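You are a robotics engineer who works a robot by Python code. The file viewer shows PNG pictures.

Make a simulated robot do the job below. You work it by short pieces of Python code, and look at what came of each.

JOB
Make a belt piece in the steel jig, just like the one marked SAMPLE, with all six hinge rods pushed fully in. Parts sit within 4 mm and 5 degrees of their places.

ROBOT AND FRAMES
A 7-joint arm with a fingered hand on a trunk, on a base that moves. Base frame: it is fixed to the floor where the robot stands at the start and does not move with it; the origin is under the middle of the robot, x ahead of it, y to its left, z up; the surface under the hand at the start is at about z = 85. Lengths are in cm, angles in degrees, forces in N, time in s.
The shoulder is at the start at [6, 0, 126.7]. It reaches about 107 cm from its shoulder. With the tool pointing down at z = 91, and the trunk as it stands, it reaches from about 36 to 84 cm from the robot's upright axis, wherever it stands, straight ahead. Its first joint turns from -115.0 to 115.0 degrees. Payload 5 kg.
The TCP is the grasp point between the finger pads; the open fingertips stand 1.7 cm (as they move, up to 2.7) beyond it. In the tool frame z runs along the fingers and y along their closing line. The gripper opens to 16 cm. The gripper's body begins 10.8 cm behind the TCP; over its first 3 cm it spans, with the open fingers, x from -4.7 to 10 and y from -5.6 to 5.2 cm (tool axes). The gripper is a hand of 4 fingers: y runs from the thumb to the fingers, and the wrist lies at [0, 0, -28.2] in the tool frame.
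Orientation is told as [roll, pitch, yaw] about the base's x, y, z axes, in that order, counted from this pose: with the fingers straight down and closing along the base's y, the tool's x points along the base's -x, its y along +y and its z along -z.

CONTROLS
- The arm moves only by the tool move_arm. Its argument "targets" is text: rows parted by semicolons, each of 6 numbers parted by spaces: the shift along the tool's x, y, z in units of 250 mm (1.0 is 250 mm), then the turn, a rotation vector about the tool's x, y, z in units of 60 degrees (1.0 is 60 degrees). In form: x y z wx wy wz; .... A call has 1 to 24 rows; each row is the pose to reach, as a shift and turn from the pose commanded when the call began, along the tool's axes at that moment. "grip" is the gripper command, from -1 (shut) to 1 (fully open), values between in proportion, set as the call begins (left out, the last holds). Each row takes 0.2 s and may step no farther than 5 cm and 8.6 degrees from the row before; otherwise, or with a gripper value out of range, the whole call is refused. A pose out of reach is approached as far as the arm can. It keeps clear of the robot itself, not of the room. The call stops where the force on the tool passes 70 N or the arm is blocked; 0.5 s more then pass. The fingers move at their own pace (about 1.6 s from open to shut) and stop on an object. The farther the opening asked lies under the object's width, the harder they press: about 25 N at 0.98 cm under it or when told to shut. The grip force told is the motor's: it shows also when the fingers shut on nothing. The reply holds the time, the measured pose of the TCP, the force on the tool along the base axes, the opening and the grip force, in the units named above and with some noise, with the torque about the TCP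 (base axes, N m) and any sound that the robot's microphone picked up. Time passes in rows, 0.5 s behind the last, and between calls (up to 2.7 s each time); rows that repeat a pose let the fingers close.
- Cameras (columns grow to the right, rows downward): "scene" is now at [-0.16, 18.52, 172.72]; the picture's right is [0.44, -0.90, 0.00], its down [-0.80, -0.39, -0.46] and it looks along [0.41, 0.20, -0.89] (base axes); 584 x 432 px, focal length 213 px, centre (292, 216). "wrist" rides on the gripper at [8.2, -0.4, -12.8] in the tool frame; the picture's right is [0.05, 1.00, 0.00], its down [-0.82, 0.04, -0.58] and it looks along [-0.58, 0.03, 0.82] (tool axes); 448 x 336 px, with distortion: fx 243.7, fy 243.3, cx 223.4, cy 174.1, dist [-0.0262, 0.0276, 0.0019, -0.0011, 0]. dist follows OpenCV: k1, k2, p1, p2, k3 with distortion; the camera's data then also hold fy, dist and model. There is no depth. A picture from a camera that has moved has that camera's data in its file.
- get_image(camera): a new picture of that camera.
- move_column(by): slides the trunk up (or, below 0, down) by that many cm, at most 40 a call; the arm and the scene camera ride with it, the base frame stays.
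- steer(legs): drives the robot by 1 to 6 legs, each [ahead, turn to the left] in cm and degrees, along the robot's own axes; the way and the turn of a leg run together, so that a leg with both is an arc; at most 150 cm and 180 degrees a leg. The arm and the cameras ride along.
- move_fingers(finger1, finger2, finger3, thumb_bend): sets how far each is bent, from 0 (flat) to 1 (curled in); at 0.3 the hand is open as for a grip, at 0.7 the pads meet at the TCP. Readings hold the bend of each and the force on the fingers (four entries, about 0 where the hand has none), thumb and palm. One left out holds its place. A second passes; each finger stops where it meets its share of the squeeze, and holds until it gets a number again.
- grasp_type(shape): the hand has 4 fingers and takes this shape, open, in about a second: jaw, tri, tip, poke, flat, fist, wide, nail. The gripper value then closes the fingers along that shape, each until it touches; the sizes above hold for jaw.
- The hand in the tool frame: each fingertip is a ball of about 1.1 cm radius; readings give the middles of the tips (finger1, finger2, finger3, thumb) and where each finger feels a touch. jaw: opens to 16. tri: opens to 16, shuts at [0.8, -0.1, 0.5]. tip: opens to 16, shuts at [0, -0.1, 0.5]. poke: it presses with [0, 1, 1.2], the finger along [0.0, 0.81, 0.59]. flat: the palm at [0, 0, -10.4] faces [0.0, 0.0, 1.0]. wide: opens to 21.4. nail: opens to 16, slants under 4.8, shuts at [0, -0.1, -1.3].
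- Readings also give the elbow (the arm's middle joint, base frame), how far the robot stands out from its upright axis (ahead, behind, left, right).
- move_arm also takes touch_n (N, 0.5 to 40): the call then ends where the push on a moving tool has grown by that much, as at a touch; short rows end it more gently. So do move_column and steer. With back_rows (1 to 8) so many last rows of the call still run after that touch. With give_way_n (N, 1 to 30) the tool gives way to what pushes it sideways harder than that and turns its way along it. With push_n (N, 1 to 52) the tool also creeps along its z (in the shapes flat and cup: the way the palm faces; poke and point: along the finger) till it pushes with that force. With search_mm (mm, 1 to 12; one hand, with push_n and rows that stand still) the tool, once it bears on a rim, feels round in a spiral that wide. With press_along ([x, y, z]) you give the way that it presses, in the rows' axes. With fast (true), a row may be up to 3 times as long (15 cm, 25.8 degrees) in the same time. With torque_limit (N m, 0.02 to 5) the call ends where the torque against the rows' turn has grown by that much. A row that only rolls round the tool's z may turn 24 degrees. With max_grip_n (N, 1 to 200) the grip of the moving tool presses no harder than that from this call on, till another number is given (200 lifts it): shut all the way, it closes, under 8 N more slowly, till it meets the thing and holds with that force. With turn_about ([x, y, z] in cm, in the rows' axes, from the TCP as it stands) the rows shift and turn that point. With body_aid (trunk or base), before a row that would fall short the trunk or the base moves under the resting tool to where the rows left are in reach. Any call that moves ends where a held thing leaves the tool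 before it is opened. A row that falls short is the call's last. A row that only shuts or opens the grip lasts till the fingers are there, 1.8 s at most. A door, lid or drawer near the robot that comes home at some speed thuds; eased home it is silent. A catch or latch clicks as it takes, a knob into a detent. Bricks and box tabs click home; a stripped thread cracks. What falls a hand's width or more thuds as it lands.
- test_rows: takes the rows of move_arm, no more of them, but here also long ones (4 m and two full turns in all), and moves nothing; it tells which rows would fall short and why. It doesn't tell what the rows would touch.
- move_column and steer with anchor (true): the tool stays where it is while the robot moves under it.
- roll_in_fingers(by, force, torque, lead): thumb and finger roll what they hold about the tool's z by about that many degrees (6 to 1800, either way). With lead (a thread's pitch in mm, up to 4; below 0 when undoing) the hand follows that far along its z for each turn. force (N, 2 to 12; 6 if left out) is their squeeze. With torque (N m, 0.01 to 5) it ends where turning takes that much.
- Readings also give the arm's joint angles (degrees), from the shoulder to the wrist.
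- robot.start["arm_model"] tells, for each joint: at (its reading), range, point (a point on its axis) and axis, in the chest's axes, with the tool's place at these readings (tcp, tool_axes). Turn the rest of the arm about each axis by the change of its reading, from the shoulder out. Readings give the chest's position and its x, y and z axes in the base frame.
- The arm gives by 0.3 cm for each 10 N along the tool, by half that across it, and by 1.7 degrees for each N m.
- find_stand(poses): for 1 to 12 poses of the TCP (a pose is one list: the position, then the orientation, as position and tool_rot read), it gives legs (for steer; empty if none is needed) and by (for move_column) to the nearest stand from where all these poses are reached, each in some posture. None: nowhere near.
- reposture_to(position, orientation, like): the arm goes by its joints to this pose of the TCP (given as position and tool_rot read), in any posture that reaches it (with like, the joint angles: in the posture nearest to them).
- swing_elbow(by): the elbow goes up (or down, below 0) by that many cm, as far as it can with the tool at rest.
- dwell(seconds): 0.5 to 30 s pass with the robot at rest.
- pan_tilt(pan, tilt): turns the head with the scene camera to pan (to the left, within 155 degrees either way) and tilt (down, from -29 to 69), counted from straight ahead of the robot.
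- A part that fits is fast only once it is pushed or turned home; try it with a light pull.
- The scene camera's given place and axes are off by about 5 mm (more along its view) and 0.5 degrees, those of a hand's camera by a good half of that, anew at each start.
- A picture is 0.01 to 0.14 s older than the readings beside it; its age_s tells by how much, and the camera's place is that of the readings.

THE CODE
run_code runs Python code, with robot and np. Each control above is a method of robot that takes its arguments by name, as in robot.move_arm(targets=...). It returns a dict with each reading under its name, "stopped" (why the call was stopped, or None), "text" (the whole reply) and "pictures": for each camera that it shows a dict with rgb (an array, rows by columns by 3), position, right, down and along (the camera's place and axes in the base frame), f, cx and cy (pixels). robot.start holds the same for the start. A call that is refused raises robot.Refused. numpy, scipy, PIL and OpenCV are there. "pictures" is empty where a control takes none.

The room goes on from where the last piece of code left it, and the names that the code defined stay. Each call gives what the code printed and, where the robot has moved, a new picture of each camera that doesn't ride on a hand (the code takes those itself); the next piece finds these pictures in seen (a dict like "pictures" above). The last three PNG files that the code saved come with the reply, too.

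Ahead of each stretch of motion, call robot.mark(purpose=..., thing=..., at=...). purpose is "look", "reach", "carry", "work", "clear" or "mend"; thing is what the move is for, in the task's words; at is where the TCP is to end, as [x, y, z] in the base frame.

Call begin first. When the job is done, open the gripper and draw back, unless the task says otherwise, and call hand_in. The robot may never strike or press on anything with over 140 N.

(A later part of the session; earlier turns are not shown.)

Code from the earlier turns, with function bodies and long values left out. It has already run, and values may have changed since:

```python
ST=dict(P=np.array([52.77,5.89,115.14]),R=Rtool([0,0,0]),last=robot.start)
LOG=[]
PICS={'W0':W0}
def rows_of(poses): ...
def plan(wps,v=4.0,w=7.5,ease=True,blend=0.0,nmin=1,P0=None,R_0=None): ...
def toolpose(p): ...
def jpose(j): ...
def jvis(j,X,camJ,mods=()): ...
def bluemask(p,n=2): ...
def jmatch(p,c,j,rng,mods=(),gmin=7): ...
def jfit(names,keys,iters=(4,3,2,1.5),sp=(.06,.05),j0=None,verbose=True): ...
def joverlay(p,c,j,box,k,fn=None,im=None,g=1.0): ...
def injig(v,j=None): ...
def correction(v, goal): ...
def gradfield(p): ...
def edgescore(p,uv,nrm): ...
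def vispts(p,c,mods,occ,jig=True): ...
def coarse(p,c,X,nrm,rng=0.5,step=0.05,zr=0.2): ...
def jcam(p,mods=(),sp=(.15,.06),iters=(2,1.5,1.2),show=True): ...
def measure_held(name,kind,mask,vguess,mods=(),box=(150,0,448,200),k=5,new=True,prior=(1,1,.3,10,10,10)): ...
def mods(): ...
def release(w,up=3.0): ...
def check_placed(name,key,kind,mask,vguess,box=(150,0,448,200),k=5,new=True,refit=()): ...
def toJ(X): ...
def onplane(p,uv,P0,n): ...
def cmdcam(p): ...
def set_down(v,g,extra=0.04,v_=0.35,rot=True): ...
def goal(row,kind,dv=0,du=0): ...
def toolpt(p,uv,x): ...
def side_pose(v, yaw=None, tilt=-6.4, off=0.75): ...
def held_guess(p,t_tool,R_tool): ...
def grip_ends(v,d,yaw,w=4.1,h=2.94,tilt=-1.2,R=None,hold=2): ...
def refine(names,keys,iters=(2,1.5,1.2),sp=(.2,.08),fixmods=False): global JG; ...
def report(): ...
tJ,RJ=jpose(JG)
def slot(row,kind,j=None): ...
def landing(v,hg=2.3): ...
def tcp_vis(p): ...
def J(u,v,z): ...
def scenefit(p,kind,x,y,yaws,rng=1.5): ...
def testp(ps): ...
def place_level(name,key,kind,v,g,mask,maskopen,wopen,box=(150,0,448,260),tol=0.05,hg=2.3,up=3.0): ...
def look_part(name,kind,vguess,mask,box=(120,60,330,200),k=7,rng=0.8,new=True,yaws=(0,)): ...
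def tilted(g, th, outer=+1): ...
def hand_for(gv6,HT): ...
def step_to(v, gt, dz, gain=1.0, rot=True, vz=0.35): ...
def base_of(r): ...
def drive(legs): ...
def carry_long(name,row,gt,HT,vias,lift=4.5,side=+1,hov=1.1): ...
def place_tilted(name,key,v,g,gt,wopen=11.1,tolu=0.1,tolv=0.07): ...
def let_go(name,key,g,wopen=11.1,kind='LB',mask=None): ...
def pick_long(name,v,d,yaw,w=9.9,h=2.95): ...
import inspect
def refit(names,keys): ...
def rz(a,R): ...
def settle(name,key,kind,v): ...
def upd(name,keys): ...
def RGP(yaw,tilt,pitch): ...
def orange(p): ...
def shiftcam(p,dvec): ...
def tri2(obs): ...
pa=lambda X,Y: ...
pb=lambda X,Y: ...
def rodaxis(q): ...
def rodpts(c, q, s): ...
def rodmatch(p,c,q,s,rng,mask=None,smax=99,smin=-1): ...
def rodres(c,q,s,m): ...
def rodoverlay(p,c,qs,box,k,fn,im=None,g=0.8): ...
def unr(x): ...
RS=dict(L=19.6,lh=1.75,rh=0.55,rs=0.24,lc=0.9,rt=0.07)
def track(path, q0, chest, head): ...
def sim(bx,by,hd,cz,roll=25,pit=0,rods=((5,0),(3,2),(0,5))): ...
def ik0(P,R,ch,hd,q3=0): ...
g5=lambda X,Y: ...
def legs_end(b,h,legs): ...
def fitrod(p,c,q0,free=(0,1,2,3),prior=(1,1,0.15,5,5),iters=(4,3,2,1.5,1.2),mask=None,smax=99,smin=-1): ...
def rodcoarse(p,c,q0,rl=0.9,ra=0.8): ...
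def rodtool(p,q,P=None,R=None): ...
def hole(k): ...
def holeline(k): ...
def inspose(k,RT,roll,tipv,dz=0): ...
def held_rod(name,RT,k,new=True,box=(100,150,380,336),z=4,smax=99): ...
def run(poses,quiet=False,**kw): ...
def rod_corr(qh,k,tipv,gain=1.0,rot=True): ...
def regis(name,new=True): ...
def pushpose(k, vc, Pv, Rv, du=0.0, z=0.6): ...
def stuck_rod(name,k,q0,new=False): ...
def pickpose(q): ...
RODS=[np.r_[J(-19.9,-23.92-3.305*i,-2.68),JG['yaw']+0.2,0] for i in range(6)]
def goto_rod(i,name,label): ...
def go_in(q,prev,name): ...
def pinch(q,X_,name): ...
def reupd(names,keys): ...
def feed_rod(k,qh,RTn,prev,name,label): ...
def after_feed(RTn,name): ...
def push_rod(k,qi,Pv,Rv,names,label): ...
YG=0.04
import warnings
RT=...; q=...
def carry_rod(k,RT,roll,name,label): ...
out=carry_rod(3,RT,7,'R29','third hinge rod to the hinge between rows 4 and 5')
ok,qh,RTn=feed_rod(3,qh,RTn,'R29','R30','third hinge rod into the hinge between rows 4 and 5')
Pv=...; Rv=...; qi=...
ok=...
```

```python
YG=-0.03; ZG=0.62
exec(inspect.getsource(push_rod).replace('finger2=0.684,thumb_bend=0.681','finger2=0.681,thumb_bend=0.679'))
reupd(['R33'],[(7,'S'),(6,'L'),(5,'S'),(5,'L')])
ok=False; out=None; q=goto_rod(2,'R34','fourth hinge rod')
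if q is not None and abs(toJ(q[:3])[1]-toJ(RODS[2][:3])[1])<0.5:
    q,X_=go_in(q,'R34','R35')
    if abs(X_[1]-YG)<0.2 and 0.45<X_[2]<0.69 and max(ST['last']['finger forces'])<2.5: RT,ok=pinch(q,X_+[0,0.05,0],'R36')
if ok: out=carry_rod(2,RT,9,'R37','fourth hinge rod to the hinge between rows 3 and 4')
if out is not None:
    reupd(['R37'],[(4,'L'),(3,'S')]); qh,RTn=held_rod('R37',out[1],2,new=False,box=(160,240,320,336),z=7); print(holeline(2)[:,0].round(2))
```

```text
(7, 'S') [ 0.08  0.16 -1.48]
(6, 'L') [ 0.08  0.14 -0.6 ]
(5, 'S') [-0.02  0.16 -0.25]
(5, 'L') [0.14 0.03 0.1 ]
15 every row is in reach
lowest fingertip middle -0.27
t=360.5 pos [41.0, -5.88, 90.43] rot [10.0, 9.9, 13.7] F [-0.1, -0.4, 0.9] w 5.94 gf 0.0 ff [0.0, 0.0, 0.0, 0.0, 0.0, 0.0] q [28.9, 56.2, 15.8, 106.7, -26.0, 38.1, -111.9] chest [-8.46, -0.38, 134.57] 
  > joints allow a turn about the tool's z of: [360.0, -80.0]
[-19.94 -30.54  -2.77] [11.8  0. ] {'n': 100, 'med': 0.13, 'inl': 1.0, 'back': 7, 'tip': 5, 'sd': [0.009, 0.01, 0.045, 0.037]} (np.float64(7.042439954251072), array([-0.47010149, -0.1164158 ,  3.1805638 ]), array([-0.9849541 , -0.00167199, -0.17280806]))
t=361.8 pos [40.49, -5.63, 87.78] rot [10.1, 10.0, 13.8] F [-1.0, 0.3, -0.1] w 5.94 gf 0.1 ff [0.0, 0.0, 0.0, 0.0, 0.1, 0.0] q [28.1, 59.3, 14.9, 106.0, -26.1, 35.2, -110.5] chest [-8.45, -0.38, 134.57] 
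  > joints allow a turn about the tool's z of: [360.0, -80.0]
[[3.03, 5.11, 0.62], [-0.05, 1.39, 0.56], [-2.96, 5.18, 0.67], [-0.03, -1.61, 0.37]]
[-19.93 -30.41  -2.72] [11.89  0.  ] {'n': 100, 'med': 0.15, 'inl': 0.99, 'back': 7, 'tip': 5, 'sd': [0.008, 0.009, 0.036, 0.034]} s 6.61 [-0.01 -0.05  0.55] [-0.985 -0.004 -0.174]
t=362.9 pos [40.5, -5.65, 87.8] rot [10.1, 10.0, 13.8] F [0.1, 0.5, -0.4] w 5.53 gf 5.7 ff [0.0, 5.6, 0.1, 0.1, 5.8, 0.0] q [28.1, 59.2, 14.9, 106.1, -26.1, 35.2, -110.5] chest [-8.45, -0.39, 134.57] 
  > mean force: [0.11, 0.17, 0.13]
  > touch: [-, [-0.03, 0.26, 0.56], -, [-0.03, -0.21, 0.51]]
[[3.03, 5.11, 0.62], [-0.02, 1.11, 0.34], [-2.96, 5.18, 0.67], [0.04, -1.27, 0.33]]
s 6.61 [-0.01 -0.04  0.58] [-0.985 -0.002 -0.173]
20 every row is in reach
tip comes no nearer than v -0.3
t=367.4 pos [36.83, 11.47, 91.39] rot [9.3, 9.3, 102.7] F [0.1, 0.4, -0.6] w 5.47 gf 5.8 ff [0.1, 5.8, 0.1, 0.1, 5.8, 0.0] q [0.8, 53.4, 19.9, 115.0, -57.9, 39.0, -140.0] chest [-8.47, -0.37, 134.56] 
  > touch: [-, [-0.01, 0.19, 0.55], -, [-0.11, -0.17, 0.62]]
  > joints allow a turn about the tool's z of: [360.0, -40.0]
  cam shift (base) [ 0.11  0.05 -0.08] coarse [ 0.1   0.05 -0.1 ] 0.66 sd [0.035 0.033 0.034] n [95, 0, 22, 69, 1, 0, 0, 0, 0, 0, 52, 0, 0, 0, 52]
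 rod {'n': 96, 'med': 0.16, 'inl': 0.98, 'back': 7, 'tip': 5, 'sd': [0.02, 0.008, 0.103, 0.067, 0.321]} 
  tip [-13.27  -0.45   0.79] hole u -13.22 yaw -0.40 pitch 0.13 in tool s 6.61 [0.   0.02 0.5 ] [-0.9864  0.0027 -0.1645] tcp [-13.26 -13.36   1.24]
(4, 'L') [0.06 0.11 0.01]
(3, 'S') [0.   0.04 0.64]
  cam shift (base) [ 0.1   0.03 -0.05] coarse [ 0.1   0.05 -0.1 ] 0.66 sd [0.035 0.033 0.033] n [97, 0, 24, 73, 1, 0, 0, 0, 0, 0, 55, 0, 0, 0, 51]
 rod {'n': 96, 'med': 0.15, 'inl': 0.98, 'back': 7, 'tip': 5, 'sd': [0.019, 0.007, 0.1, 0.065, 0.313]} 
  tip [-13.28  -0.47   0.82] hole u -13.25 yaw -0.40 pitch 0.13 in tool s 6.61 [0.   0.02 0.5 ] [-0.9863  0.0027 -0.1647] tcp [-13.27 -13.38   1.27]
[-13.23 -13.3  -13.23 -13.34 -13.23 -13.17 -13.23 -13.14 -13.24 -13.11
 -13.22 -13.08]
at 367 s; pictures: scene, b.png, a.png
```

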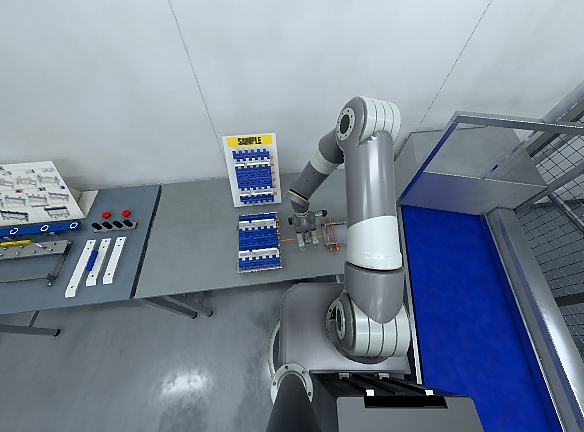

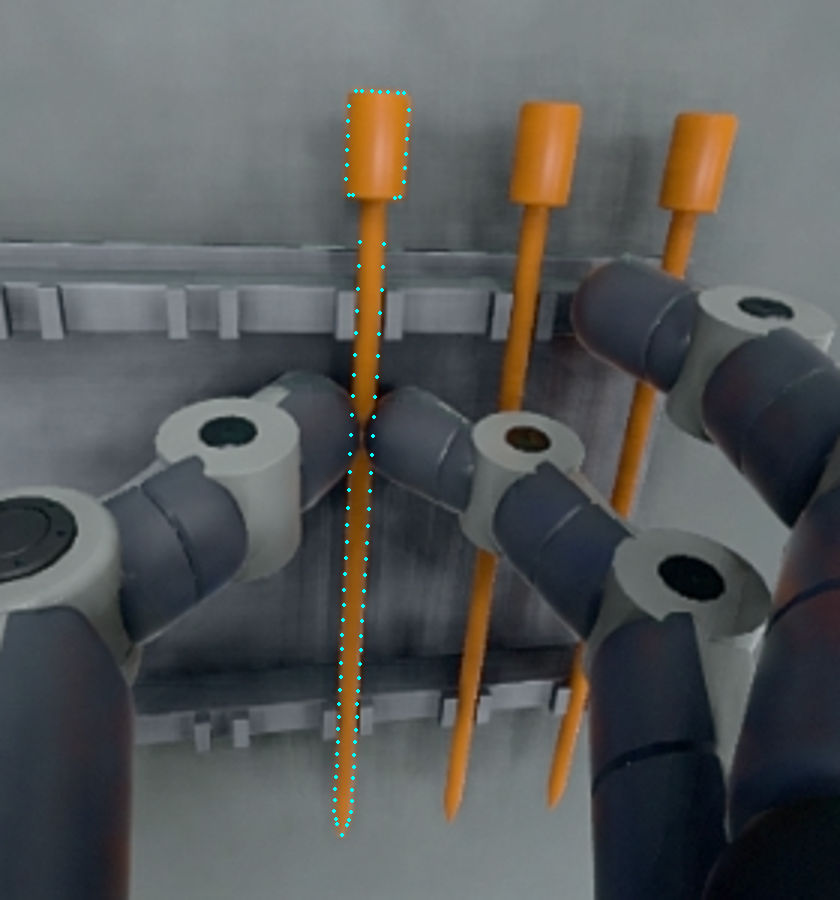

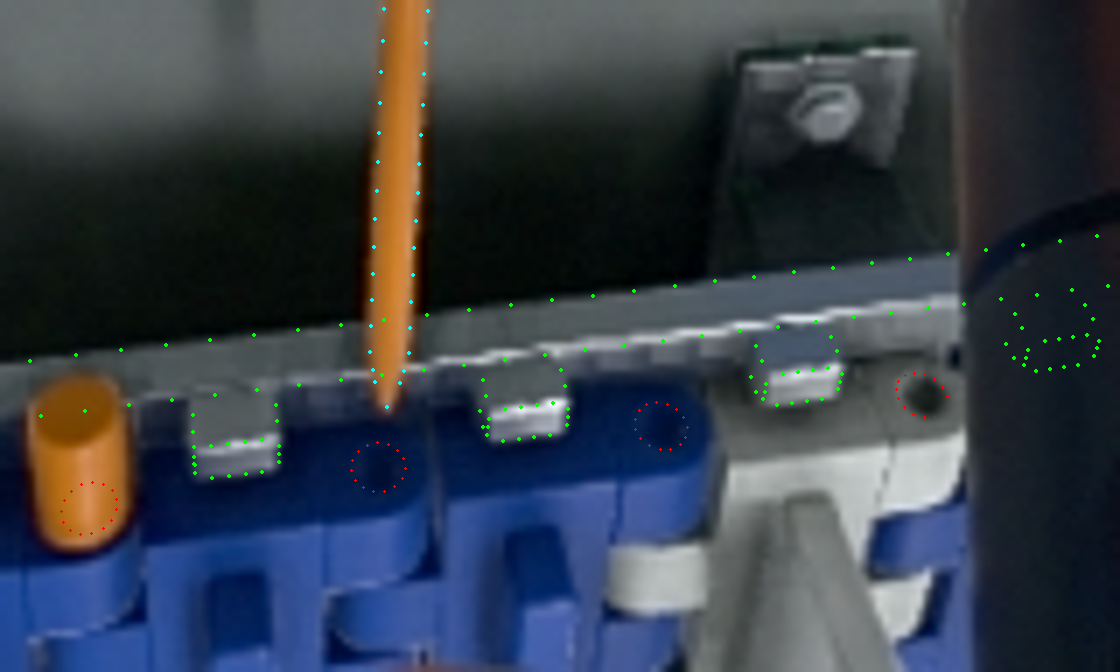

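```python
ok,qh,RTn=feed_rod(2,qh,RTn,'R37','R38','fourth hinge rod into the hinge between rows 3 and 4')
if ok: qi,Pv,Rv,ok=after_feed(RTn,'R39')
if ok: ok=push_rod(2,qi,Pv,Rv,('R40','R41'),'fourth hinge rod')
print(ok)
```

```text
t=368.2 pos [36.82, 12.52, 91.24] rot [9.3, 9.3, 103.2] F [0.2, 0.6, -0.8] w 5.47 gf 5.5 ff [0.0, 5.9, 0.1, 0.0, 5.8, 0.0] q [-0.2, 53.8, 20.2, 114.4, -57.9, 39.5, -139.6] chest [-8.46, -0.36, 134.56] 
  > touch: [-, [0.0, 0.36, 0.62], -, [0.02, -0.18, 0.67]]
  > joints allow a turn about the tool's z of: [360.0, -40.0]
  cam shift (base) [ 0.01  0.08 -0.08] coarse [ 0.   0.1 -0.1] 0.67 sd [0.033 0.03  0.029] n [97, 0, 29, 85, 1, 0, 0, 0, 0, 0, 70, 0, 0, 0, 56]
 rod {'n': 98, 'med': 0.15, 'inl': 0.96, 'back': 7, 'tip': 5, 'sd': [0.02, 0.008, 0.103, 0.067, 0.32]} 
  tip [-13.29   0.65   0.66] hole u -13.25 yaw 0.19 pitch 0.15 in tool s 6.61 [-0.    0.02  0.5 ] [-0.9863  0.0026 -0.165 ] tcp [-13.15 -12.26   1.11]
t=372.1 pos [35.32, 20.04, 91.22] rot [9.3, 9.3, 103.2] F [-0.2, 0.5, -0.7] w 5.47 gf 5.1 ff [0.1, 5.8, 0.0, 0.0, 5.7, 0.0] q [-7.5, 55.6, 22.9, 110.7, -56.3, 43.2, -135.0] chest [-8.45, -0.36, 134.56] 
  > touch: [-, [0.01, 0.24, 0.63], -, [0.03, -0.2, 0.62]]
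  > joints allow a turn about the tool's z of: [360.0, -40.0]
  cam shift (base) [-0.04  0.02 -0.06] coarse [ 0.   0.  -0.1] 0.62 sd [0.021 0.016 0.017] n [80, 45, 38, 120, 0, 0, 80, 8, 31, 0, 188, 0, 5, 0, 63]
tcp [-13.2   -4.53   1.1 ] head back [-13.29 -11.22   0.64] yaw 0.04 {'n': 57, 'med': 0.16, 'inl': 0.93, 'back': 7, 'tip': 0, 'sd': [0.014, 0.008, 0.071, 0.116, 0.488]} s 6.61 [0.   0.02 0.48]
every row is in reach
t=375.5 pos [42.73, 10.05, 91.12] rot [9.3, 9.3, 103.2] F [0.5, -0.7, -0.2] w 6.1 gf 0.0 ff [0.0, 0.0, 0.0, 0.0, 0.0, 0.0] q [4.3, 56.7, 20.8, 105.9, -57.1, 44.9, -150.1] chest [-8.46, -0.38, 134.56] 
  > joints allow a turn about the tool's z of: [360.0, -30.0]
[[3.03, 5.11, 0.62], [0.02, 1.49, 0.59], [-2.96, 5.18, 0.67], [-0.02, -1.92, 0.4]]
  cam shift (base) [-0.05  0.04  0.04] coarse [-0.05 -0.05  0.1 ] 0.65 sd [0.04  0.047 0.059] n [97, 1, 14, 16, 0, 0, 0, 0, 0, 0, 28, 0, 0, 10, 0]
head back [-13.16 -11.38   0.5 ] yaw 0.60 pitch 0.78 n 50 finger3 [-13.26 -13.04   0.74]
t=382.0 pos [40.46, 21.06, 90.99] rot [9.4, 9.4, 103.7] F [1.5, -2.7, 0.1] w 6.1 gf 2.7 ff [0.0, 0.0, 3.6, 0.0, 0.0, 0.0] q [-6.4, 59.2, 23.7, 101.2, -55.7, 49.5, -143.3] chest [-8.45, -0.41, 134.56] STOP:stopped in row 19: the force on the tool changed by as much as was asked; the commanded pose now lies on the row's line, as far along as the tool got
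  > touch: [-, -, [-3.87, 5.4, 0.26], -]
  > joints allow a turn about the tool's z of: [360.0, -30.0]
  > stopped in row 19: the force on the tool changed by as much as was asked; the commanded pose now lies on the row's line, as far along as the tool got
  cam shift (base) [ 0.01  0.01 -0.14] coarse [ 0.  -0.1 -0.1] 0.64 sd [0.022 0.017 0.021] n [70, 0, 85, 16, 0, 0, 29, 0, 65, 2, 164, 0, 0, 105, 0]
finger3 [-13.35  -1.78   0.53] force 3.6
True
at 382 s; pictures: scene, a.png, b.png
```

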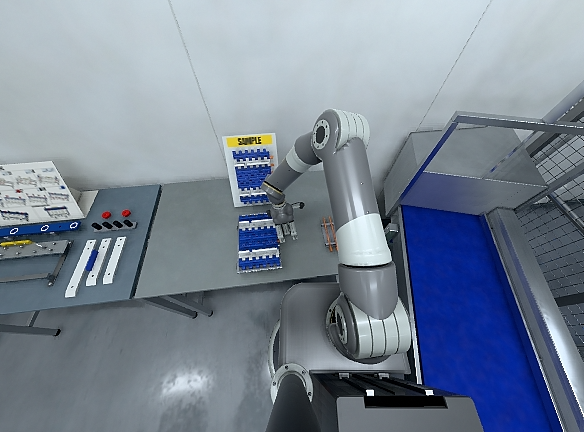

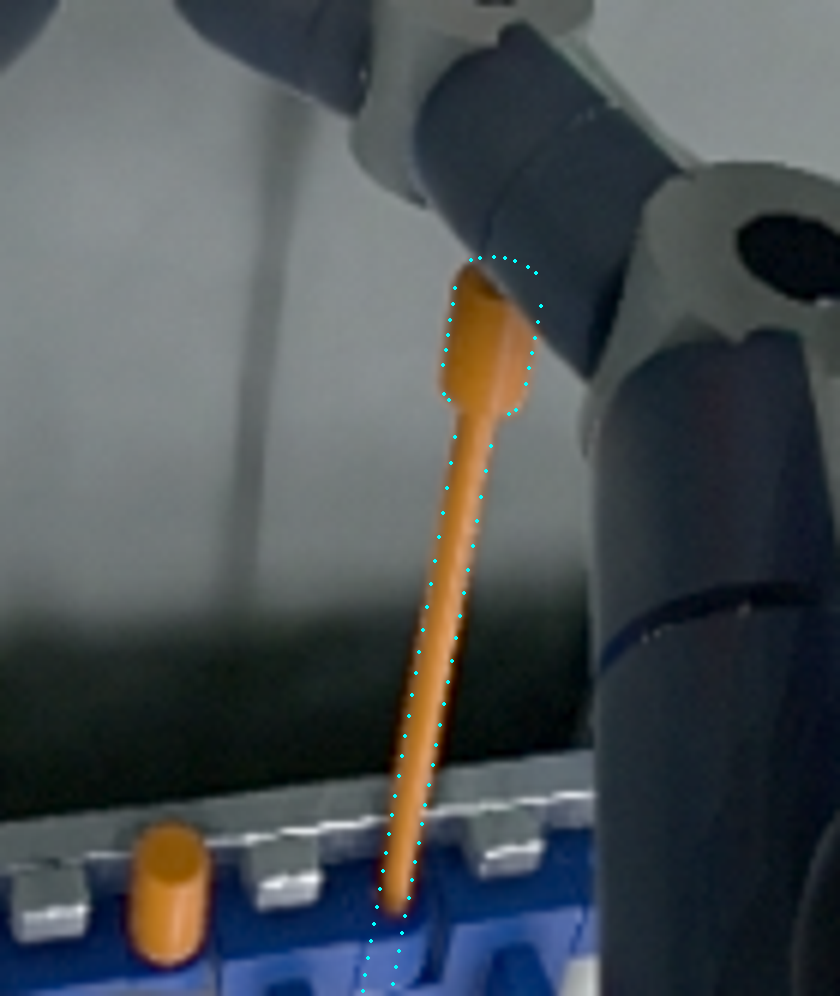

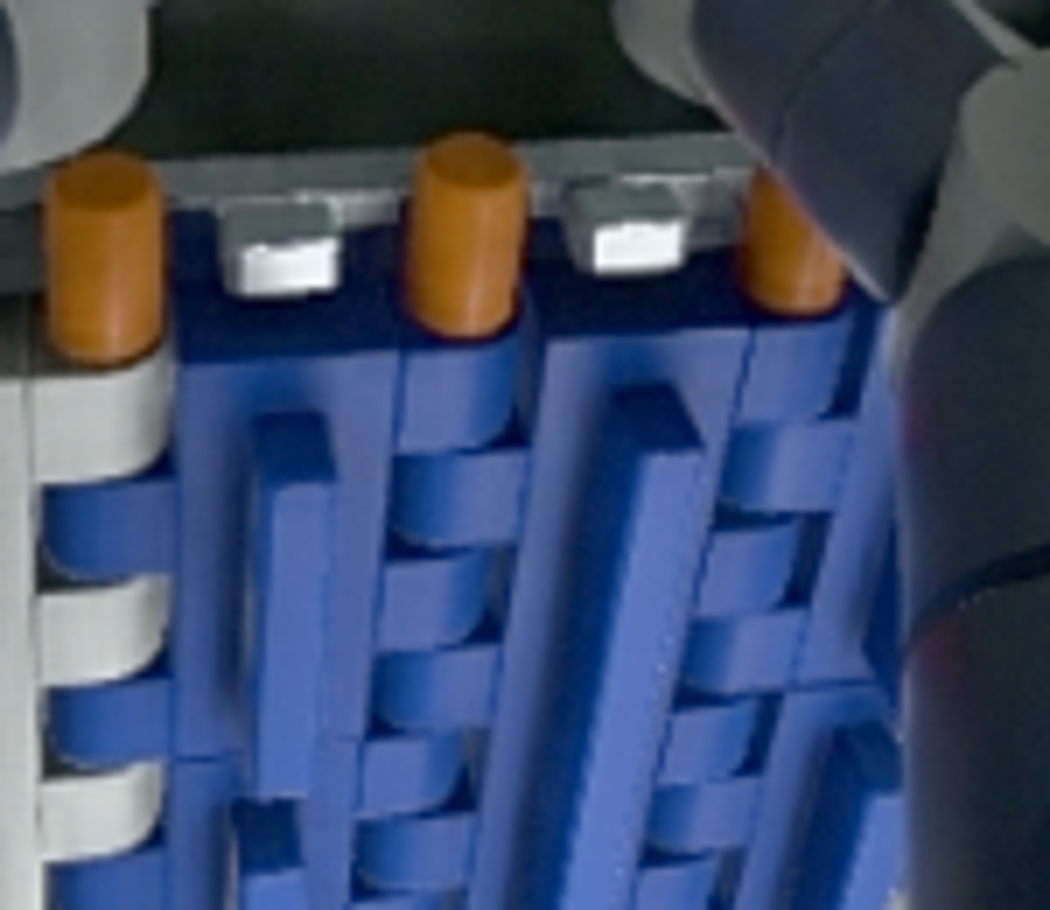

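```python
def resync():
    (Pl,Rl),r=LOG[-1]
    if r['stopped'] and "row's line" in r['stopped']:
        ST['R']=Rl; ST['P']=Pl+RJ[:,1]*((np.array(r['position'])-Pl)@RJ[:,1]); print('short of the last row by',((Pl-ST['P'])@RJ[:,1]).round(2))
resync()
YG=0.0; ZG=0.64
reupd(['R41'],[(5,'S'),(4,'L'),(5,'L'),(6,'L')])
ok=False; out=None; q=goto_rod(1,'R42','fifth hinge rod')
if q is not None and abs(toJ(q[:3])[1]-toJ(RODS[1][:3])[1])<0.5:
    q,X_=go_in(q,'R42','R43')
    if abs(X_[1]-YG)<0.2 and 0.45<X_[2]<0.69 and max(ST['last']['finger forces'])<2.5: RT,ok=pinch(q,X_+[0,0.05,0],'R44')
if ok: out=carry_rod(1,RT,10,'R45','fifth hinge rod to the hinge between rows 2 and 3')
if out is not None:
    reupd(['R45'],[(3,'S'),(2,'L')]); qh,RTn=held_rod('R45',out[1],1,new=False,box=(160,240,320,336),z=7); print(holeline(1)[:,0].round(2))
```

```text
short of the last row by 0.61
(5, 'S') [ 0.14  0.17 -0.53]
(4, 'L') [ 0.01  0.17 -0.8 ]
(5, 'L') [ 0.16  0.06 -0.17]
(6, 'L') [ 0.05  0.16 -0.61]
15 every row is in reach
lowest fingertip middle -0.26
t=385.4 pos [40.31, -2.47, 90.49] rot [10.2, 9.9, 13.6] F [0.1, -0.9, -0.2] w 6.1 gf 0.1 ff [0.0, 0.0, 0.0, 0.0, 0.0, 0.0] q [26.3, 55.5, 16.7, 109.3, -25.8, 35.7, -107.1] chest [-8.44, -0.37, 134.56] 
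  > joints allow a turn about the tool's z of: [360.0, -90.0]
[-19.86 -27.26  -2.73] [11.91  0.  ] {'n': 100, 'med': 0.15, 'inl': 1.0, 'back': 7, 'tip': 5, 'sd': [0.008, 0.01, 0.043, 0.038]} (np.float64(7.032204145636276), array([-0.46486562, -0.31514747,  3.18001449]), array([-9.85298892e-01,  5.78101691e-04, -1.70838401e-01]))
t=386.7 pos [39.79, -2.46, 87.98] rot [10.1, 9.9, 13.6] F [0.0, 0.0, -0.4] w 6.1 gf 0.0 ff [0.0, 0.1, 0.1, 0.0, 0.0, 0.0] q [25.6, 58.7, 15.8, 108.3, -26.1, 33.0, -105.9] chest [-8.46, -0.39, 134.56] 
  > joints allow a turn about the tool's z of: [360.0, -90.0]
[[3.03, 5.11, 0.62], [0.02, 1.49, 0.59], [-2.96, 5.18, 0.67], [-0.02, -1.92, 0.4]]
[-19.97 -27.27  -2.76] [11.82  0.  ] {'n': 100, 'med': 0.14, 'inl': 0.98, 'back': 7, 'tip': 5, 'sd': [0.008, 0.01, 0.038, 0.034]} s 6.60 [-0.03  0.06  0.68] [-0.985 -0.001 -0.172]
t=387.9 pos [39.78, -2.43, 88.0] rot [10.1, 9.9, 13.6] F [0.4, 0.3, -0.7] w 5.53 gf 3.9 ff [0.0, 4.8, 0.0, 0.0, 3.7, 0.0] q [25.6, 58.7, 15.8, 108.3, -26.1, 33.0, -105.9] chest [-8.45, -0.37, 134.56] 
  > mean force: [-0.14, 1.1, 0.2]
  > touch: [-, [0.07, 0.31, 0.63], -, [0.04, -0.2, 0.58]]
[[3.03, 5.11, 0.62], [0.02, 1.05, 0.4], [-2.96, 5.18, 0.67], [0.02, -1.22, 0.43]]
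s 6.59 [-0.02 -0.01  0.61] [-0.985 -0.001 -0.171]
20 every row is in reach
tip comes no nearer than v -0.3
t=392.3 pos [33.31, 11.05, 91.41] rot [10.4, 9.2, 103.2] F [-0.7, 0.0, -0.4] w 5.53 gf 4.7 ff [0.1, 4.2, 0.0, 0.1, 4.2, 0.1] q [-0.1, 51.9, 19.5, 120.4, -59.2, 36.2, -135.4] chest [-8.46, -0.39, 134.55] 
  > touch: [-, [-0.05, 0.27, 0.6], -, [0.07, -0.18, 0.61]]
  > joints allow a turn about the tool's z of: [360.0, -40.0]
  cam shift (base) [-0.04  0.02 -0.12] coarse [ 0.   0.  -0.1] 0.71 sd [0.035 0.034 0.041] n [86, 1, 0, 64, 75, 1, 0, 0, 0, 0, 28, 0, 0, 0, 75]
 rod {'n': 98, 'med': 0.15, 'inl': 0.95, 'back': 7, 'tip': 5, 'sd': [0.02, 0.007, 0.098, 0.068, 0.307]} 
  tip [-17.16   0.04   0.71] hole u -17.06 yaw -0.03 pitch 0.06 in tool s 6.59 [-0.   -0.01  0.53] [-0.9865  0.0035 -0.1639] tcp [-17.08 -12.89   1.21]
(3, 'S') [-0.02  0.11  0.93]
(2, 'L') [0.08 0.07 0.06]
  cam shift (base) [-0.04  0.02 -0.11] coarse [ 0.   0.  -0.1] 0.71 sd [0.035 0.033 0.041] n [86, 1, 0, 63, 75, 1, 0, 0, 0, 0, 27, 0, 0, 0, 77]
 rod {'n': 98, 'med': 0.14, 'inl': 0.95, 'back': 7, 'tip': 5, 'sd': [0.019, 0.007, 0.092, 0.066, 0.291]} 
  tip [-17.15   0.04   0.72] hole u -17.07 yaw -0.01 pitch 0.03 in tool s 6.59 [-0.   -0.01  0.52] [-0.9865  0.0034 -0.1635] tcp [-17.08 -12.89   1.22]
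[-17.07 -17.03 -17.12 -17.03 -16.96 -17.04 -16.93 -17.04 -16.9  -16.94
 -16.87 -16.92]
at 392 s; pictures: scene, b.png, a.png
```

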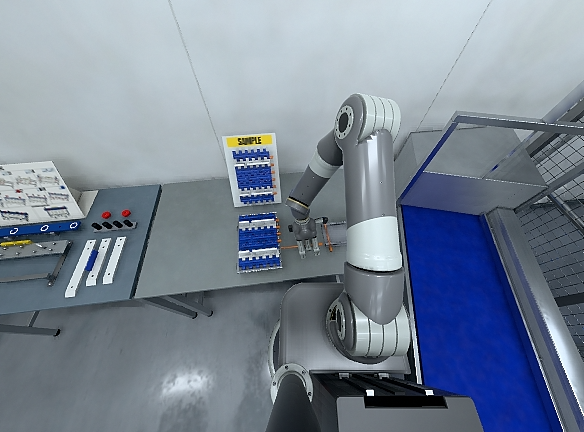

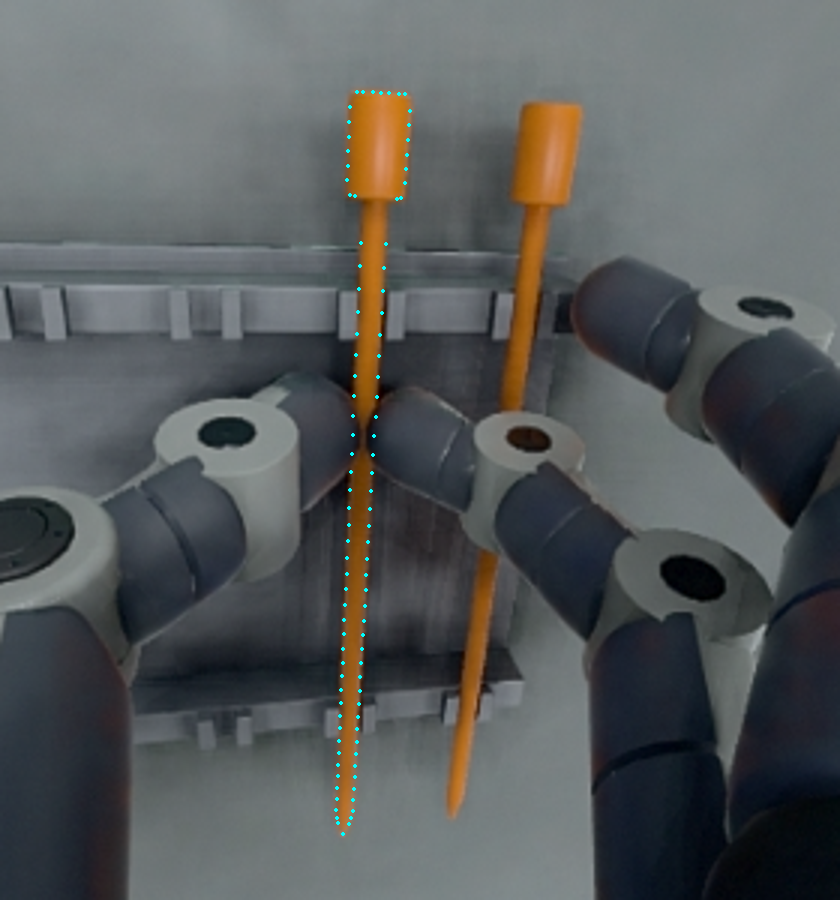

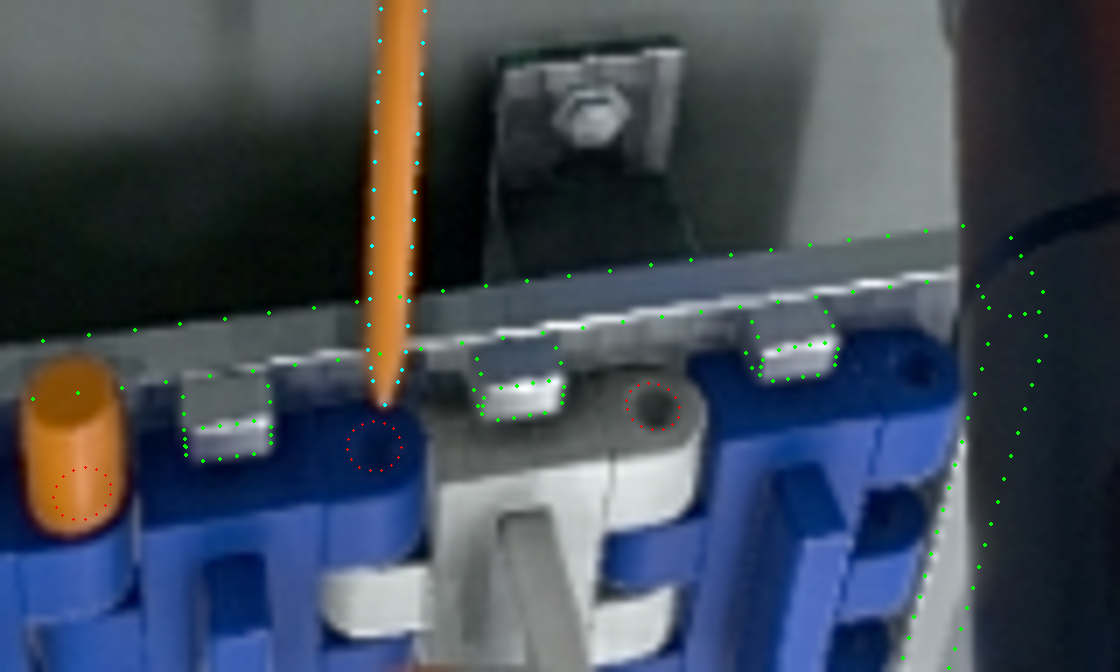

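```python
ST['P']=ST['P']+RJ[:,1]*0.33
ok,qh,RTn=feed_rod(1,qh,RTn,'R45','R46','fifth hinge rod into the hinge between rows 2 and 3')
if ok: qi,Pv,Rv,ok=after_feed(RTn,'R47')
if ok: ok=push_rod(1,qi,Pv,Rv,('R48','R49'),'fifth hinge rod')
print(ok)
```

```text
t=393.2 pos [33.17, 11.43, 91.19] rot [10.4, 9.2, 103.1] F [0.0, 1.7, 0.0] w 5.53 gf 4.0 ff [0.0, 4.1, 0.1, 0.1, 4.3, 0.0] q [-0.4, 52.2, 19.6, 120.1, -59.1, 36.3, -135.1] chest [-8.45, -0.37, 134.55] 
  > touch: [-, [-0.06, 0.29, 0.64], -, [-0.05, -0.23, 0.57]]
  > joints allow a turn about the tool's z of: [360.0, -40.0]
  cam shift (base) [ 0.12  0.17 -0.14] coarse [ 0.15  0.1  -0.1 ] 0.68 sd [0.035 0.033 0.038] n [89, 1, 0, 57, 72, 1, 0, 0, 0, 0, 25, 0, 0, 0, 79]
 rod {'n': 98, 'med': 0.15, 'inl': 0.95, 'back': 7, 'tip': 5, 'sd': [0.019, 0.007, 0.093, 0.066, 0.291]} 
  tip [-17.06   0.37   0.6 ] hole u -17.07 yaw -0.08 pitch -0.01 in tool s 6.59 [-0.   -0.02  0.5 ] [-0.9869  0.0034 -0.1613] tcp [-17.01 -12.57   1.09]
t=397.2 pos [31.62, 19.33, 91.39] rot [10.4, 9.2, 103.1] F [-0.6, 0.0, 0.7] w 5.53 gf 4.2 ff [0.1, 4.1, 0.0, 0.0, 4.2, 0.0] q [-7.9, 54.0, 23.1, 116.2, -56.9, 40.5, -130.6] chest [-8.46, -0.37, 134.55] 
  > touch: [-, [0.0, 0.28, 0.59], -, [0.09, -0.22, 0.6]]
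  > joints allow a turn about the tool's z of: [360.0, -50.0]
  cam shift (base) [ 0.02  0.01 -0.21] coarse [ 0.05  0.   -0.2 ] 0.64 sd [0.019 0.017 0.018] n [78, 0, 0, 108, 36, 74, 70, 0, 0, 0, 82, 0, 5, 19, 165]
tcp [-16.99  -4.51   1.21] head back [-17.08 -11.18   0.71] yaw -0.11 {'n': 57, 'med': 0.14, 'inl': 0.91, 'back': 7, 'tip': 0, 'sd': [0.015, 0.008, 0.069, 0.122, 0.488]} s 6.59 [-0.   -0.02  0.51]
every row is in reach
t=400.7 pos [38.84, 9.19, 90.93] rot [10.4, 9.3, 103.0] F [-0.1, 0.4, 0.4] w 6.13 gf 0.1 ff [0.1, 0.1, 0.1, 0.0, 0.0, 0.0] q [4.5, 55.0, 20.4, 111.9, -58.2, 41.8, -145.6] chest [-8.45, -0.37, 134.55] 
  > joints allow a turn about the tool's z of: [360.0, -30.0]
[[3.03, 5.11, 0.62], [-0.01, 1.52, 0.63], [-2.96, 5.18, 0.67], [0.03, -1.89, 0.42]]
  cam shift (base) [ 0.09 -0.02 -0.24] coarse [ 0.1 -0.1 -0.2] 0.67 sd [0.04  0.046 0.058] n [83, 0, 8, 31, 0, 0, 0, 0, 0, 0, 14, 0, 0, 0, 14]
head back [-16.9  -11.43   0.46] yaw 0.68 pitch 0.84 n 50 finger3 [-17.06 -13.05   0.64]
t=406.9 pos [36.44, 20.31, 90.89] rot [10.5, 9.4, 103.8] F [0.3, -2.1, 0.4] w 6.13 gf 1.9 ff [0.1, 0.1, 2.9, 0.0, 0.1, 0.1] q [-6.4, 57.5, 24.0, 107.4, -56.4, 46.5, -138.8] chest [-8.45, -0.4, 134.55] STOP:stopped in row 19: the force on the tool changed by as much as was asked; the commanded pose now lies on the row's line, as far along as the tool got
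  > touch: [-, -, [-3.92, 5.26, 0.16], -]
  > joints allow a turn about the tool's z of: [360.0, -40.0]
  > stopped in row 19: the force on the tool changed by as much as was asked; the commanded pose now lies on the row's line, as far along as the tool got
  cam shift (base) [ 0.08  0.01 -0.1 ] coarse [ 0.1  -0.05 -0.1 ] 0.59 sd [0.02  0.017 0.016] n [85, 57, 90, 106, 0, 0, 73, 2, 37, 0, 151, 0, 2, 0, 51]
finger3 [-17.25  -1.84   0.63] force 2.9
True
at 407 s; pictures: scene, a.png, b.png
```

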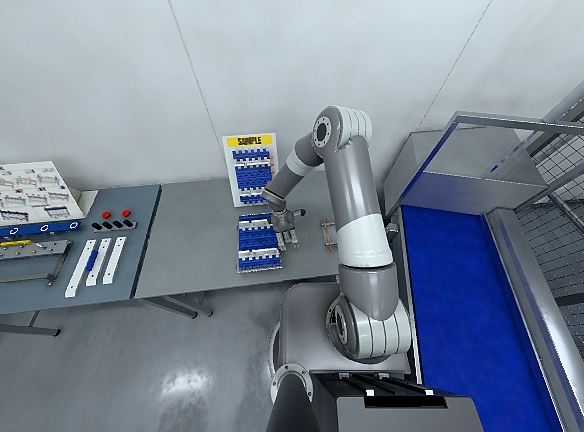

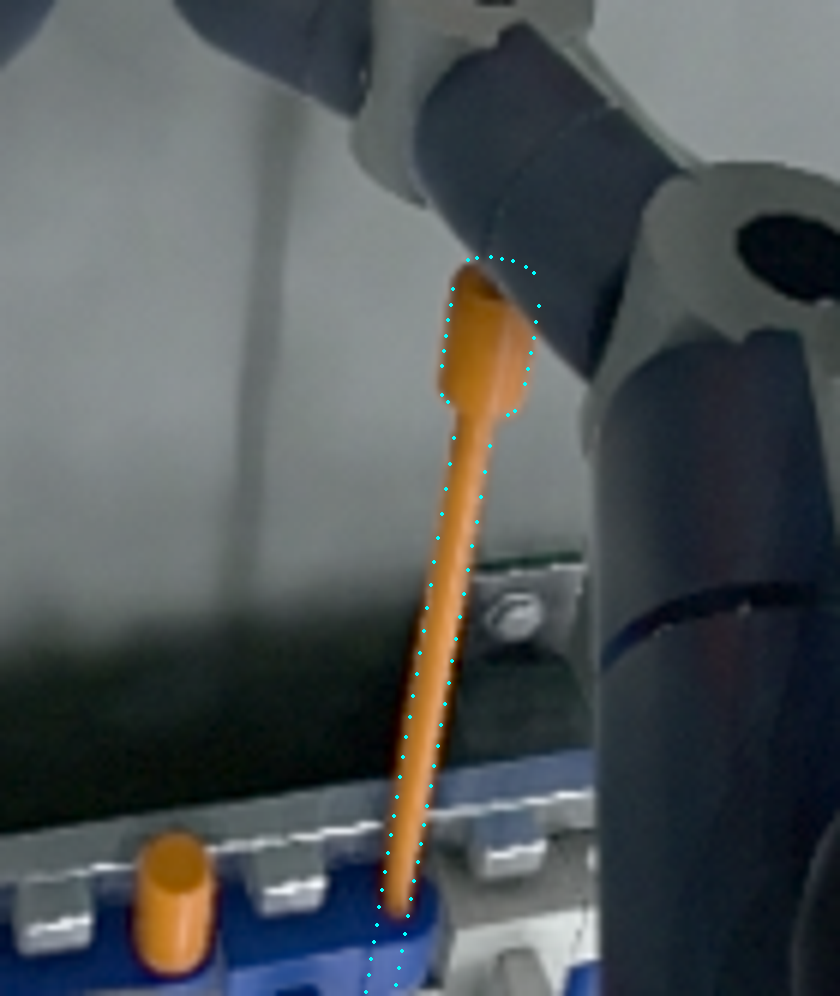

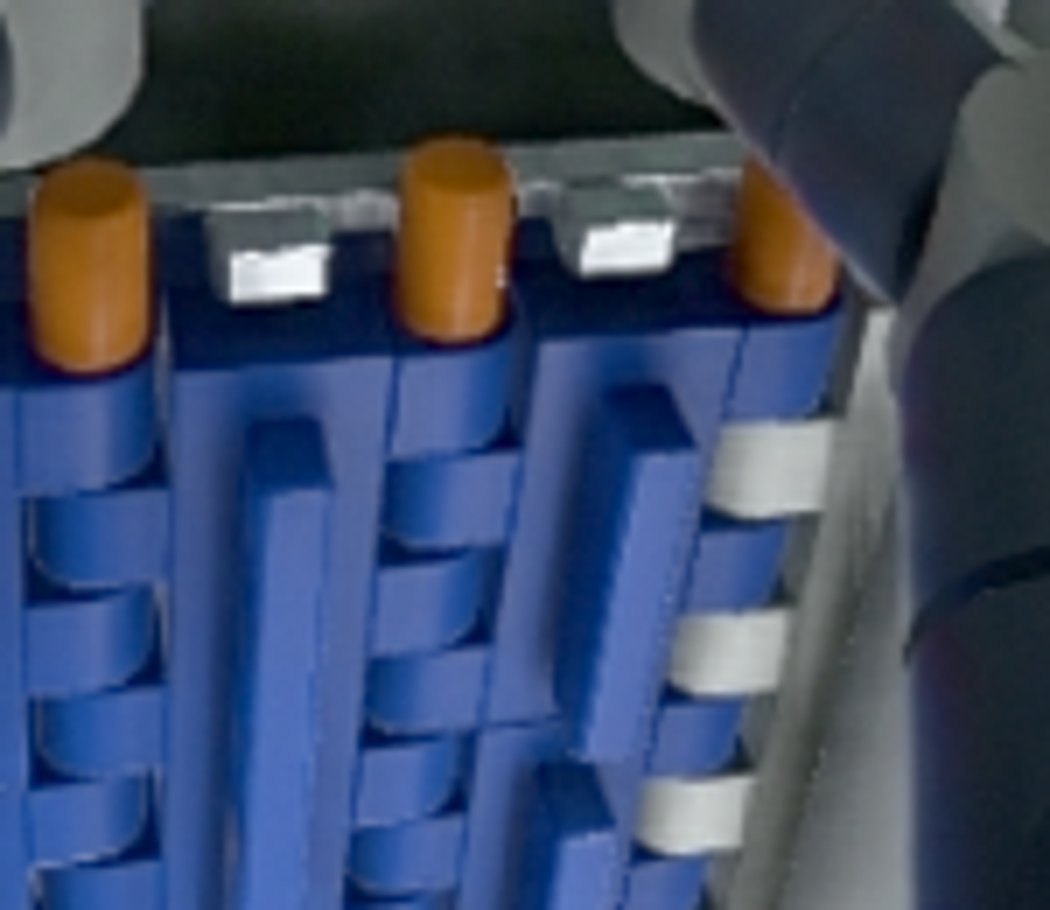

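```python
resync(); ST['P']=ST['P']+RJ[:,1]*0.3
YG=0.0; ZG=0.62
reupd(['R49'],[(3,'S'),(4,'L'),(3,'L'),(5,'S')])
ok=False; out=None; q=goto_rod(0,'R50','sixth hinge rod')
if q is not None and abs(toJ(q[:3])[1]-toJ(RODS[0][:3])[1])<0.5:
    q,X_=go_in(q,'R50','R51')
    if abs(X_[1]-YG)<0.2 and 0.45<X_[2]<0.69 and max(ST['last']['finger forces'])<2.5: RT,ok=pinch(q,X_+[0,0.07,0],'R52')
if ok: out=carry_rod(0,RT,10,'R53','sixth hinge rod to the hinge between rows 1 and 2')
if out is not None:
    reupd(['R53'],[(2,'L'),(1,'S')]); qh,RTn=held_rod('R53',out[1],0,new=False,box=(160,240,320,336),z=7); print(holeline(0)[:,0].round(2))
```

```text
short of the last row by 0.64
(3, 'S') [ 0.01  0.15 -1.01]
(4, 'L') [ 0.11  0.15 -0.73]
(3, 'L') [0.09 0.06 0.32]
(5, 'S') [ 0.09  0.17 -0.65]
15 every row is in reach
lowest fingertip middle -0.27
t=410.4 pos [39.68, 0.49, 90.52] rot [10.3, 10.2, 13.7] F [0.2, 0.0, 0.0] w 6.13 gf 0.0 ff [0.1, 0.0, 0.1, 0.0, 0.0, 0.1] q [23.9, 55.5, 17.7, 110.3, -26.1, 34.8, -103.0] chest [-8.43, -0.38, 134.55] 
  > joints allow a turn about the tool's z of: [360.0, -90.0]
[-19.87 -23.98  -2.79] [11.95  0.  ] {'n': 100, 'med': 0.13, 'inl': 1.0, 'back': 7, 'tip': 5, 'sd': [0.009, 0.01, 0.044, 0.037]} (np.float64(7.118890158171918), array([-0.49017047,  0.05321398,  3.21397837]), array([-0.98405765,  0.00390792, -0.17780685]))
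t=411.8 pos [39.35, 0.8, 87.88] rot [10.2, 10.0, 13.6] F [0.3, 0.0, -0.1] w 6.13 gf 0.1 ff [0.1, 0.0, 0.0, 0.1, 0.0, 0.1] q [22.8, 58.6, 16.6, 109.6, -26.3, 31.8, -101.4] chest [-8.46, -0.38, 134.55] 
  > joints allow a turn about the tool's z of: [360.0, -90.0]
[[3.03, 5.11, 0.62], [-0.01, 1.52, 0.63], [-2.96, 5.18, 0.67], [0.03, -1.89, 0.42]]
[-19.84 -23.9   -2.69] [11.86  0.  ] {'n': 100, 'med': 0.14, 'inl': 0.99, 'back': 7, 'tip': 5, 'sd': [0.008, 0.009, 0.036, 0.034]} s 6.64 [-0.02  0.06  0.63] [-0.984  0.001 -0.176]
t=412.9 pos [39.34, 0.82, 87.9] rot [10.2, 10.0, 13.6] F [-0.8, 1.5, 0.1] w 5.55 gf 4.8 ff [0.0, 5.0, 0.0, 0.1, 4.0, 0.1] q [22.8, 58.6, 16.6, 109.7, -26.3, 31.7, -101.4] chest [-8.45, -0.38, 134.55] 
  > mean force: [-0.07, 1.11, 0.09]
  > touch: [-, [0.0, 0.38, 0.62], -, [0.06, -0.25, 0.63]]
[[3.03, 5.11, 0.62], [0.05, 1.09, 0.46], [-2.96, 5.18, 0.67], [0.0, -1.38, 0.52]]
s 6.63 [-0.02 -0.01  0.61] [-0.984  0.001 -0.176]
20 every row is in reach
tip comes no nearer than v -0.3
t=417.4 pos [29.58, 9.86, 91.49] rot [10.4, 9.1, 102.9] F [-0.1, 0.1, 0.1] w 5.52 gf 5.0 ff [0.0, 4.7, 0.0, 0.0, 4.7, 0.1] q [-1.7, 50.0, 17.2, 126.5, -61.0, 30.9, -128.9] chest [-8.45, -0.37, 134.58] 
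  > touch: [-, [-0.03, 0.33, 0.58], -, [0.02, -0.19, 0.54]]
  > joints allow a turn about the tool's z of: [360.0, -50.0]
  cam shift (base) [ 0.06  0.03 -0.15] coarse [ 0.1 -0.2 -0. ] 0.68 sd [0.036 0.039 0.05 ] n [91, 0, 0, 25, 67, 0, 0, 0, 0, 0, 0, 0, 0, 2, 54]
 rod {'n': 98, 'med': 0.13, 'inl': 0.96, 'back': 7, 'tip': 5, 'sd': [0.019, 0.007, 0.091, 0.065, 0.287]} 
  tip [-20.7   -0.5    0.82] hole u -20.79 yaw -0.60 pitch 0.37 in tool s 6.62 [-0.    0.01  0.51] [-0.9861  0.0012 -0.1663] tcp [-20.73 -13.4    1.22]
(2, 'L') [-0.01  0.17 -0.19]
(1, 'S') [-0.02  0.13  0.28]
  cam shift (base) [ 0.07 -0.24  0.06] coarse [ 0.05 -0.15 -0.  ] 0.69 sd [0.036 0.035 0.039] n [104, 0, 0, 26, 75, 0, 0, 0, 0, 0, 0, 0, 0, 1, 59]
 rod {'n': 98, 'med': 0.13, 'inl': 0.96, 'back': 7, 'tip': 5, 'sd': [0.019, 0.007, 0.091, 0.065, 0.289]} 
  tip [-20.76  -0.76   1.02] hole u -20.91 yaw -0.60 pitch 0.38 in tool s 6.63 [-0.    0.01  0.51] [-0.986   0.0012 -0.1665] tcp [-20.79 -13.66   1.43]
[-20.91 -20.93 -20.9  -20.94 -20.89 -20.74 -20.88 -20.74 -20.72 -20.73
 -20.7  -20.73]
at 417 s; pictures: scene, b.png, a.png
```

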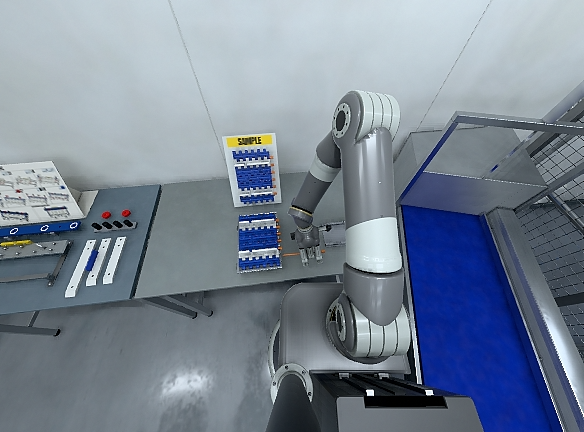

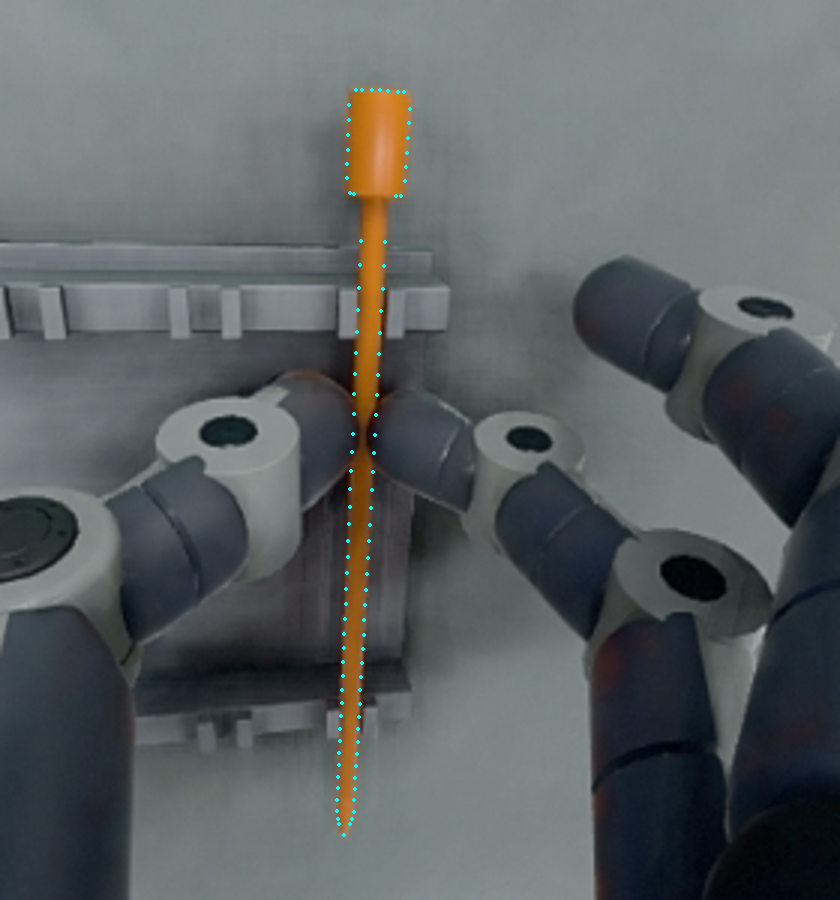

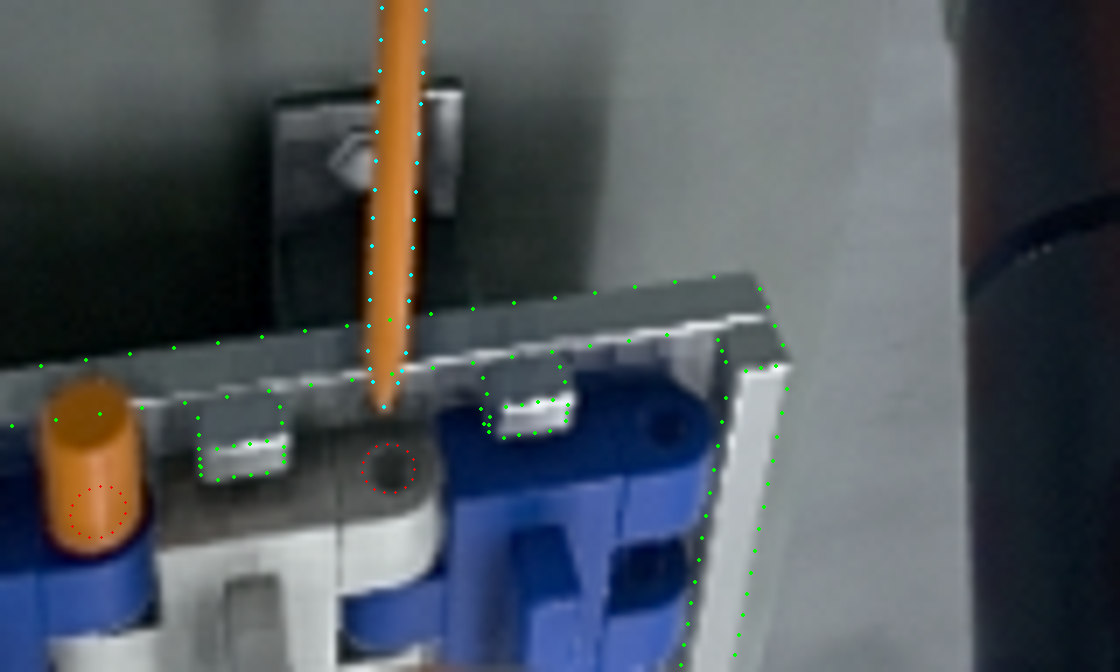

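```python
res=[]
for nm in ('R53a','R53b'):
    q_,RT_=held_rod(nm,RTn,0,box=(120,180,360,336),z=5)
    res.append((q_,RT_))
print(toJ(ST['P']))
for nm in [n for n in PICS if n.startswith('R') and 'tcp' in PICS[n]][-16:]:
    p=PICS[nm]; P,R=toolpose(p); print(nm,toJ(P).round(2),(toJ(p['tcp'][0])-toJ(P)).round(2))
```

```text
cam shift (base) [ 0.07 -0.24  0.05] coarse [ 0.05 -0.15 -0.  ] 0.69 sd [0.035 0.035 0.039] n [102, 0, 0, 26, 75, 0, 0, 0, 0, 0, 0, 0, 0, 2, 59]
 rod {'n': 98, 'med': 0.13, 'inl': 0.96, 'back': 7, 'tip': 5, 'sd': [0.02, 0.007, 0.094, 0.066, 0.295]} 
  tip [-20.77  -0.76   1.02] hole u -20.91 yaw -0.58 pitch 0.33 in tool s 6.62 [-0.    0.01  0.5 ] [-0.9862  0.0013 -0.1656] tcp [-20.8  -13.66   1.43]
  cam shift (base) [ 0.07 -0.24  0.06] coarse [ 0.05 -0.15 -0.  ] 0.7 sd [0.036 0.035 0.039] n [101, 0, 0, 26, 75, 0, 0, 0, 0, 0, 0, 0, 0, 2, 59]
 rod {'n': 98, 'med': 0.14, 'inl': 0.96, 'back': 7, 'tip': 5, 'sd': [0.02, 0.007, 0.093, 0.066, 0.294]} 
  tip [-20.76  -0.76   1.02] hole u -20.91 yaw -0.58 pitch 0.32 in tool s 6.62 [0.   0.01 0.5 ] [-0.9862  0.0012 -0.1653] tcp [-20.8  -13.66   1.43]
[-20.6781585  -13.18587224   1.30299088]
R31 [-9.4  -4.62  1.15] [ 0.11  0.1  -0.06]
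R32 [ -4.35 -16.07   1.31] [ 0.01  0.12 -0.16]
R33 [-4.24 -4.7   1.16] [ 0.11  0.19 -0.12]
R37 [-13.37 -13.38   1.32] [ 0.1   0.   -0.05]
R38 [-13.15 -12.33   1.19] [-0.    0.07 -0.08]
R39 [-13.16  -4.54   1.17] [-0.04  0.01 -0.07]
R40 [ -7.95 -15.99   1.  ] [-0.05  0.05  0.04]
R41 [-8.03 -4.54  0.96] [ 0.01 -0.01 -0.14]
R45 [-17.04 -12.91   1.33] [-0.04  0.02 -0.12]
R46 [-17.15 -12.7    1.23] [ 0.14  0.14 -0.14]
R47 [-17.02  -4.53   1.42] [ 0.03  0.02 -0.21]
R48 [-11.88 -15.93   1.08] [ 0.07 -0.04 -0.24]
R49 [-12.    -4.58   0.92] [ 0.08 -0.03 -0.1 ]
R53 [-20.8  -13.41   1.37] [ 0.   -0.25  0.06]
R53a [-20.8  -13.41   1.37] [ 0.   -0.25  0.06]
R53b [-20.8  -13.41   1.37] [ 0.   -0.25  0.06]
at 417 s; pictures: a.png
```

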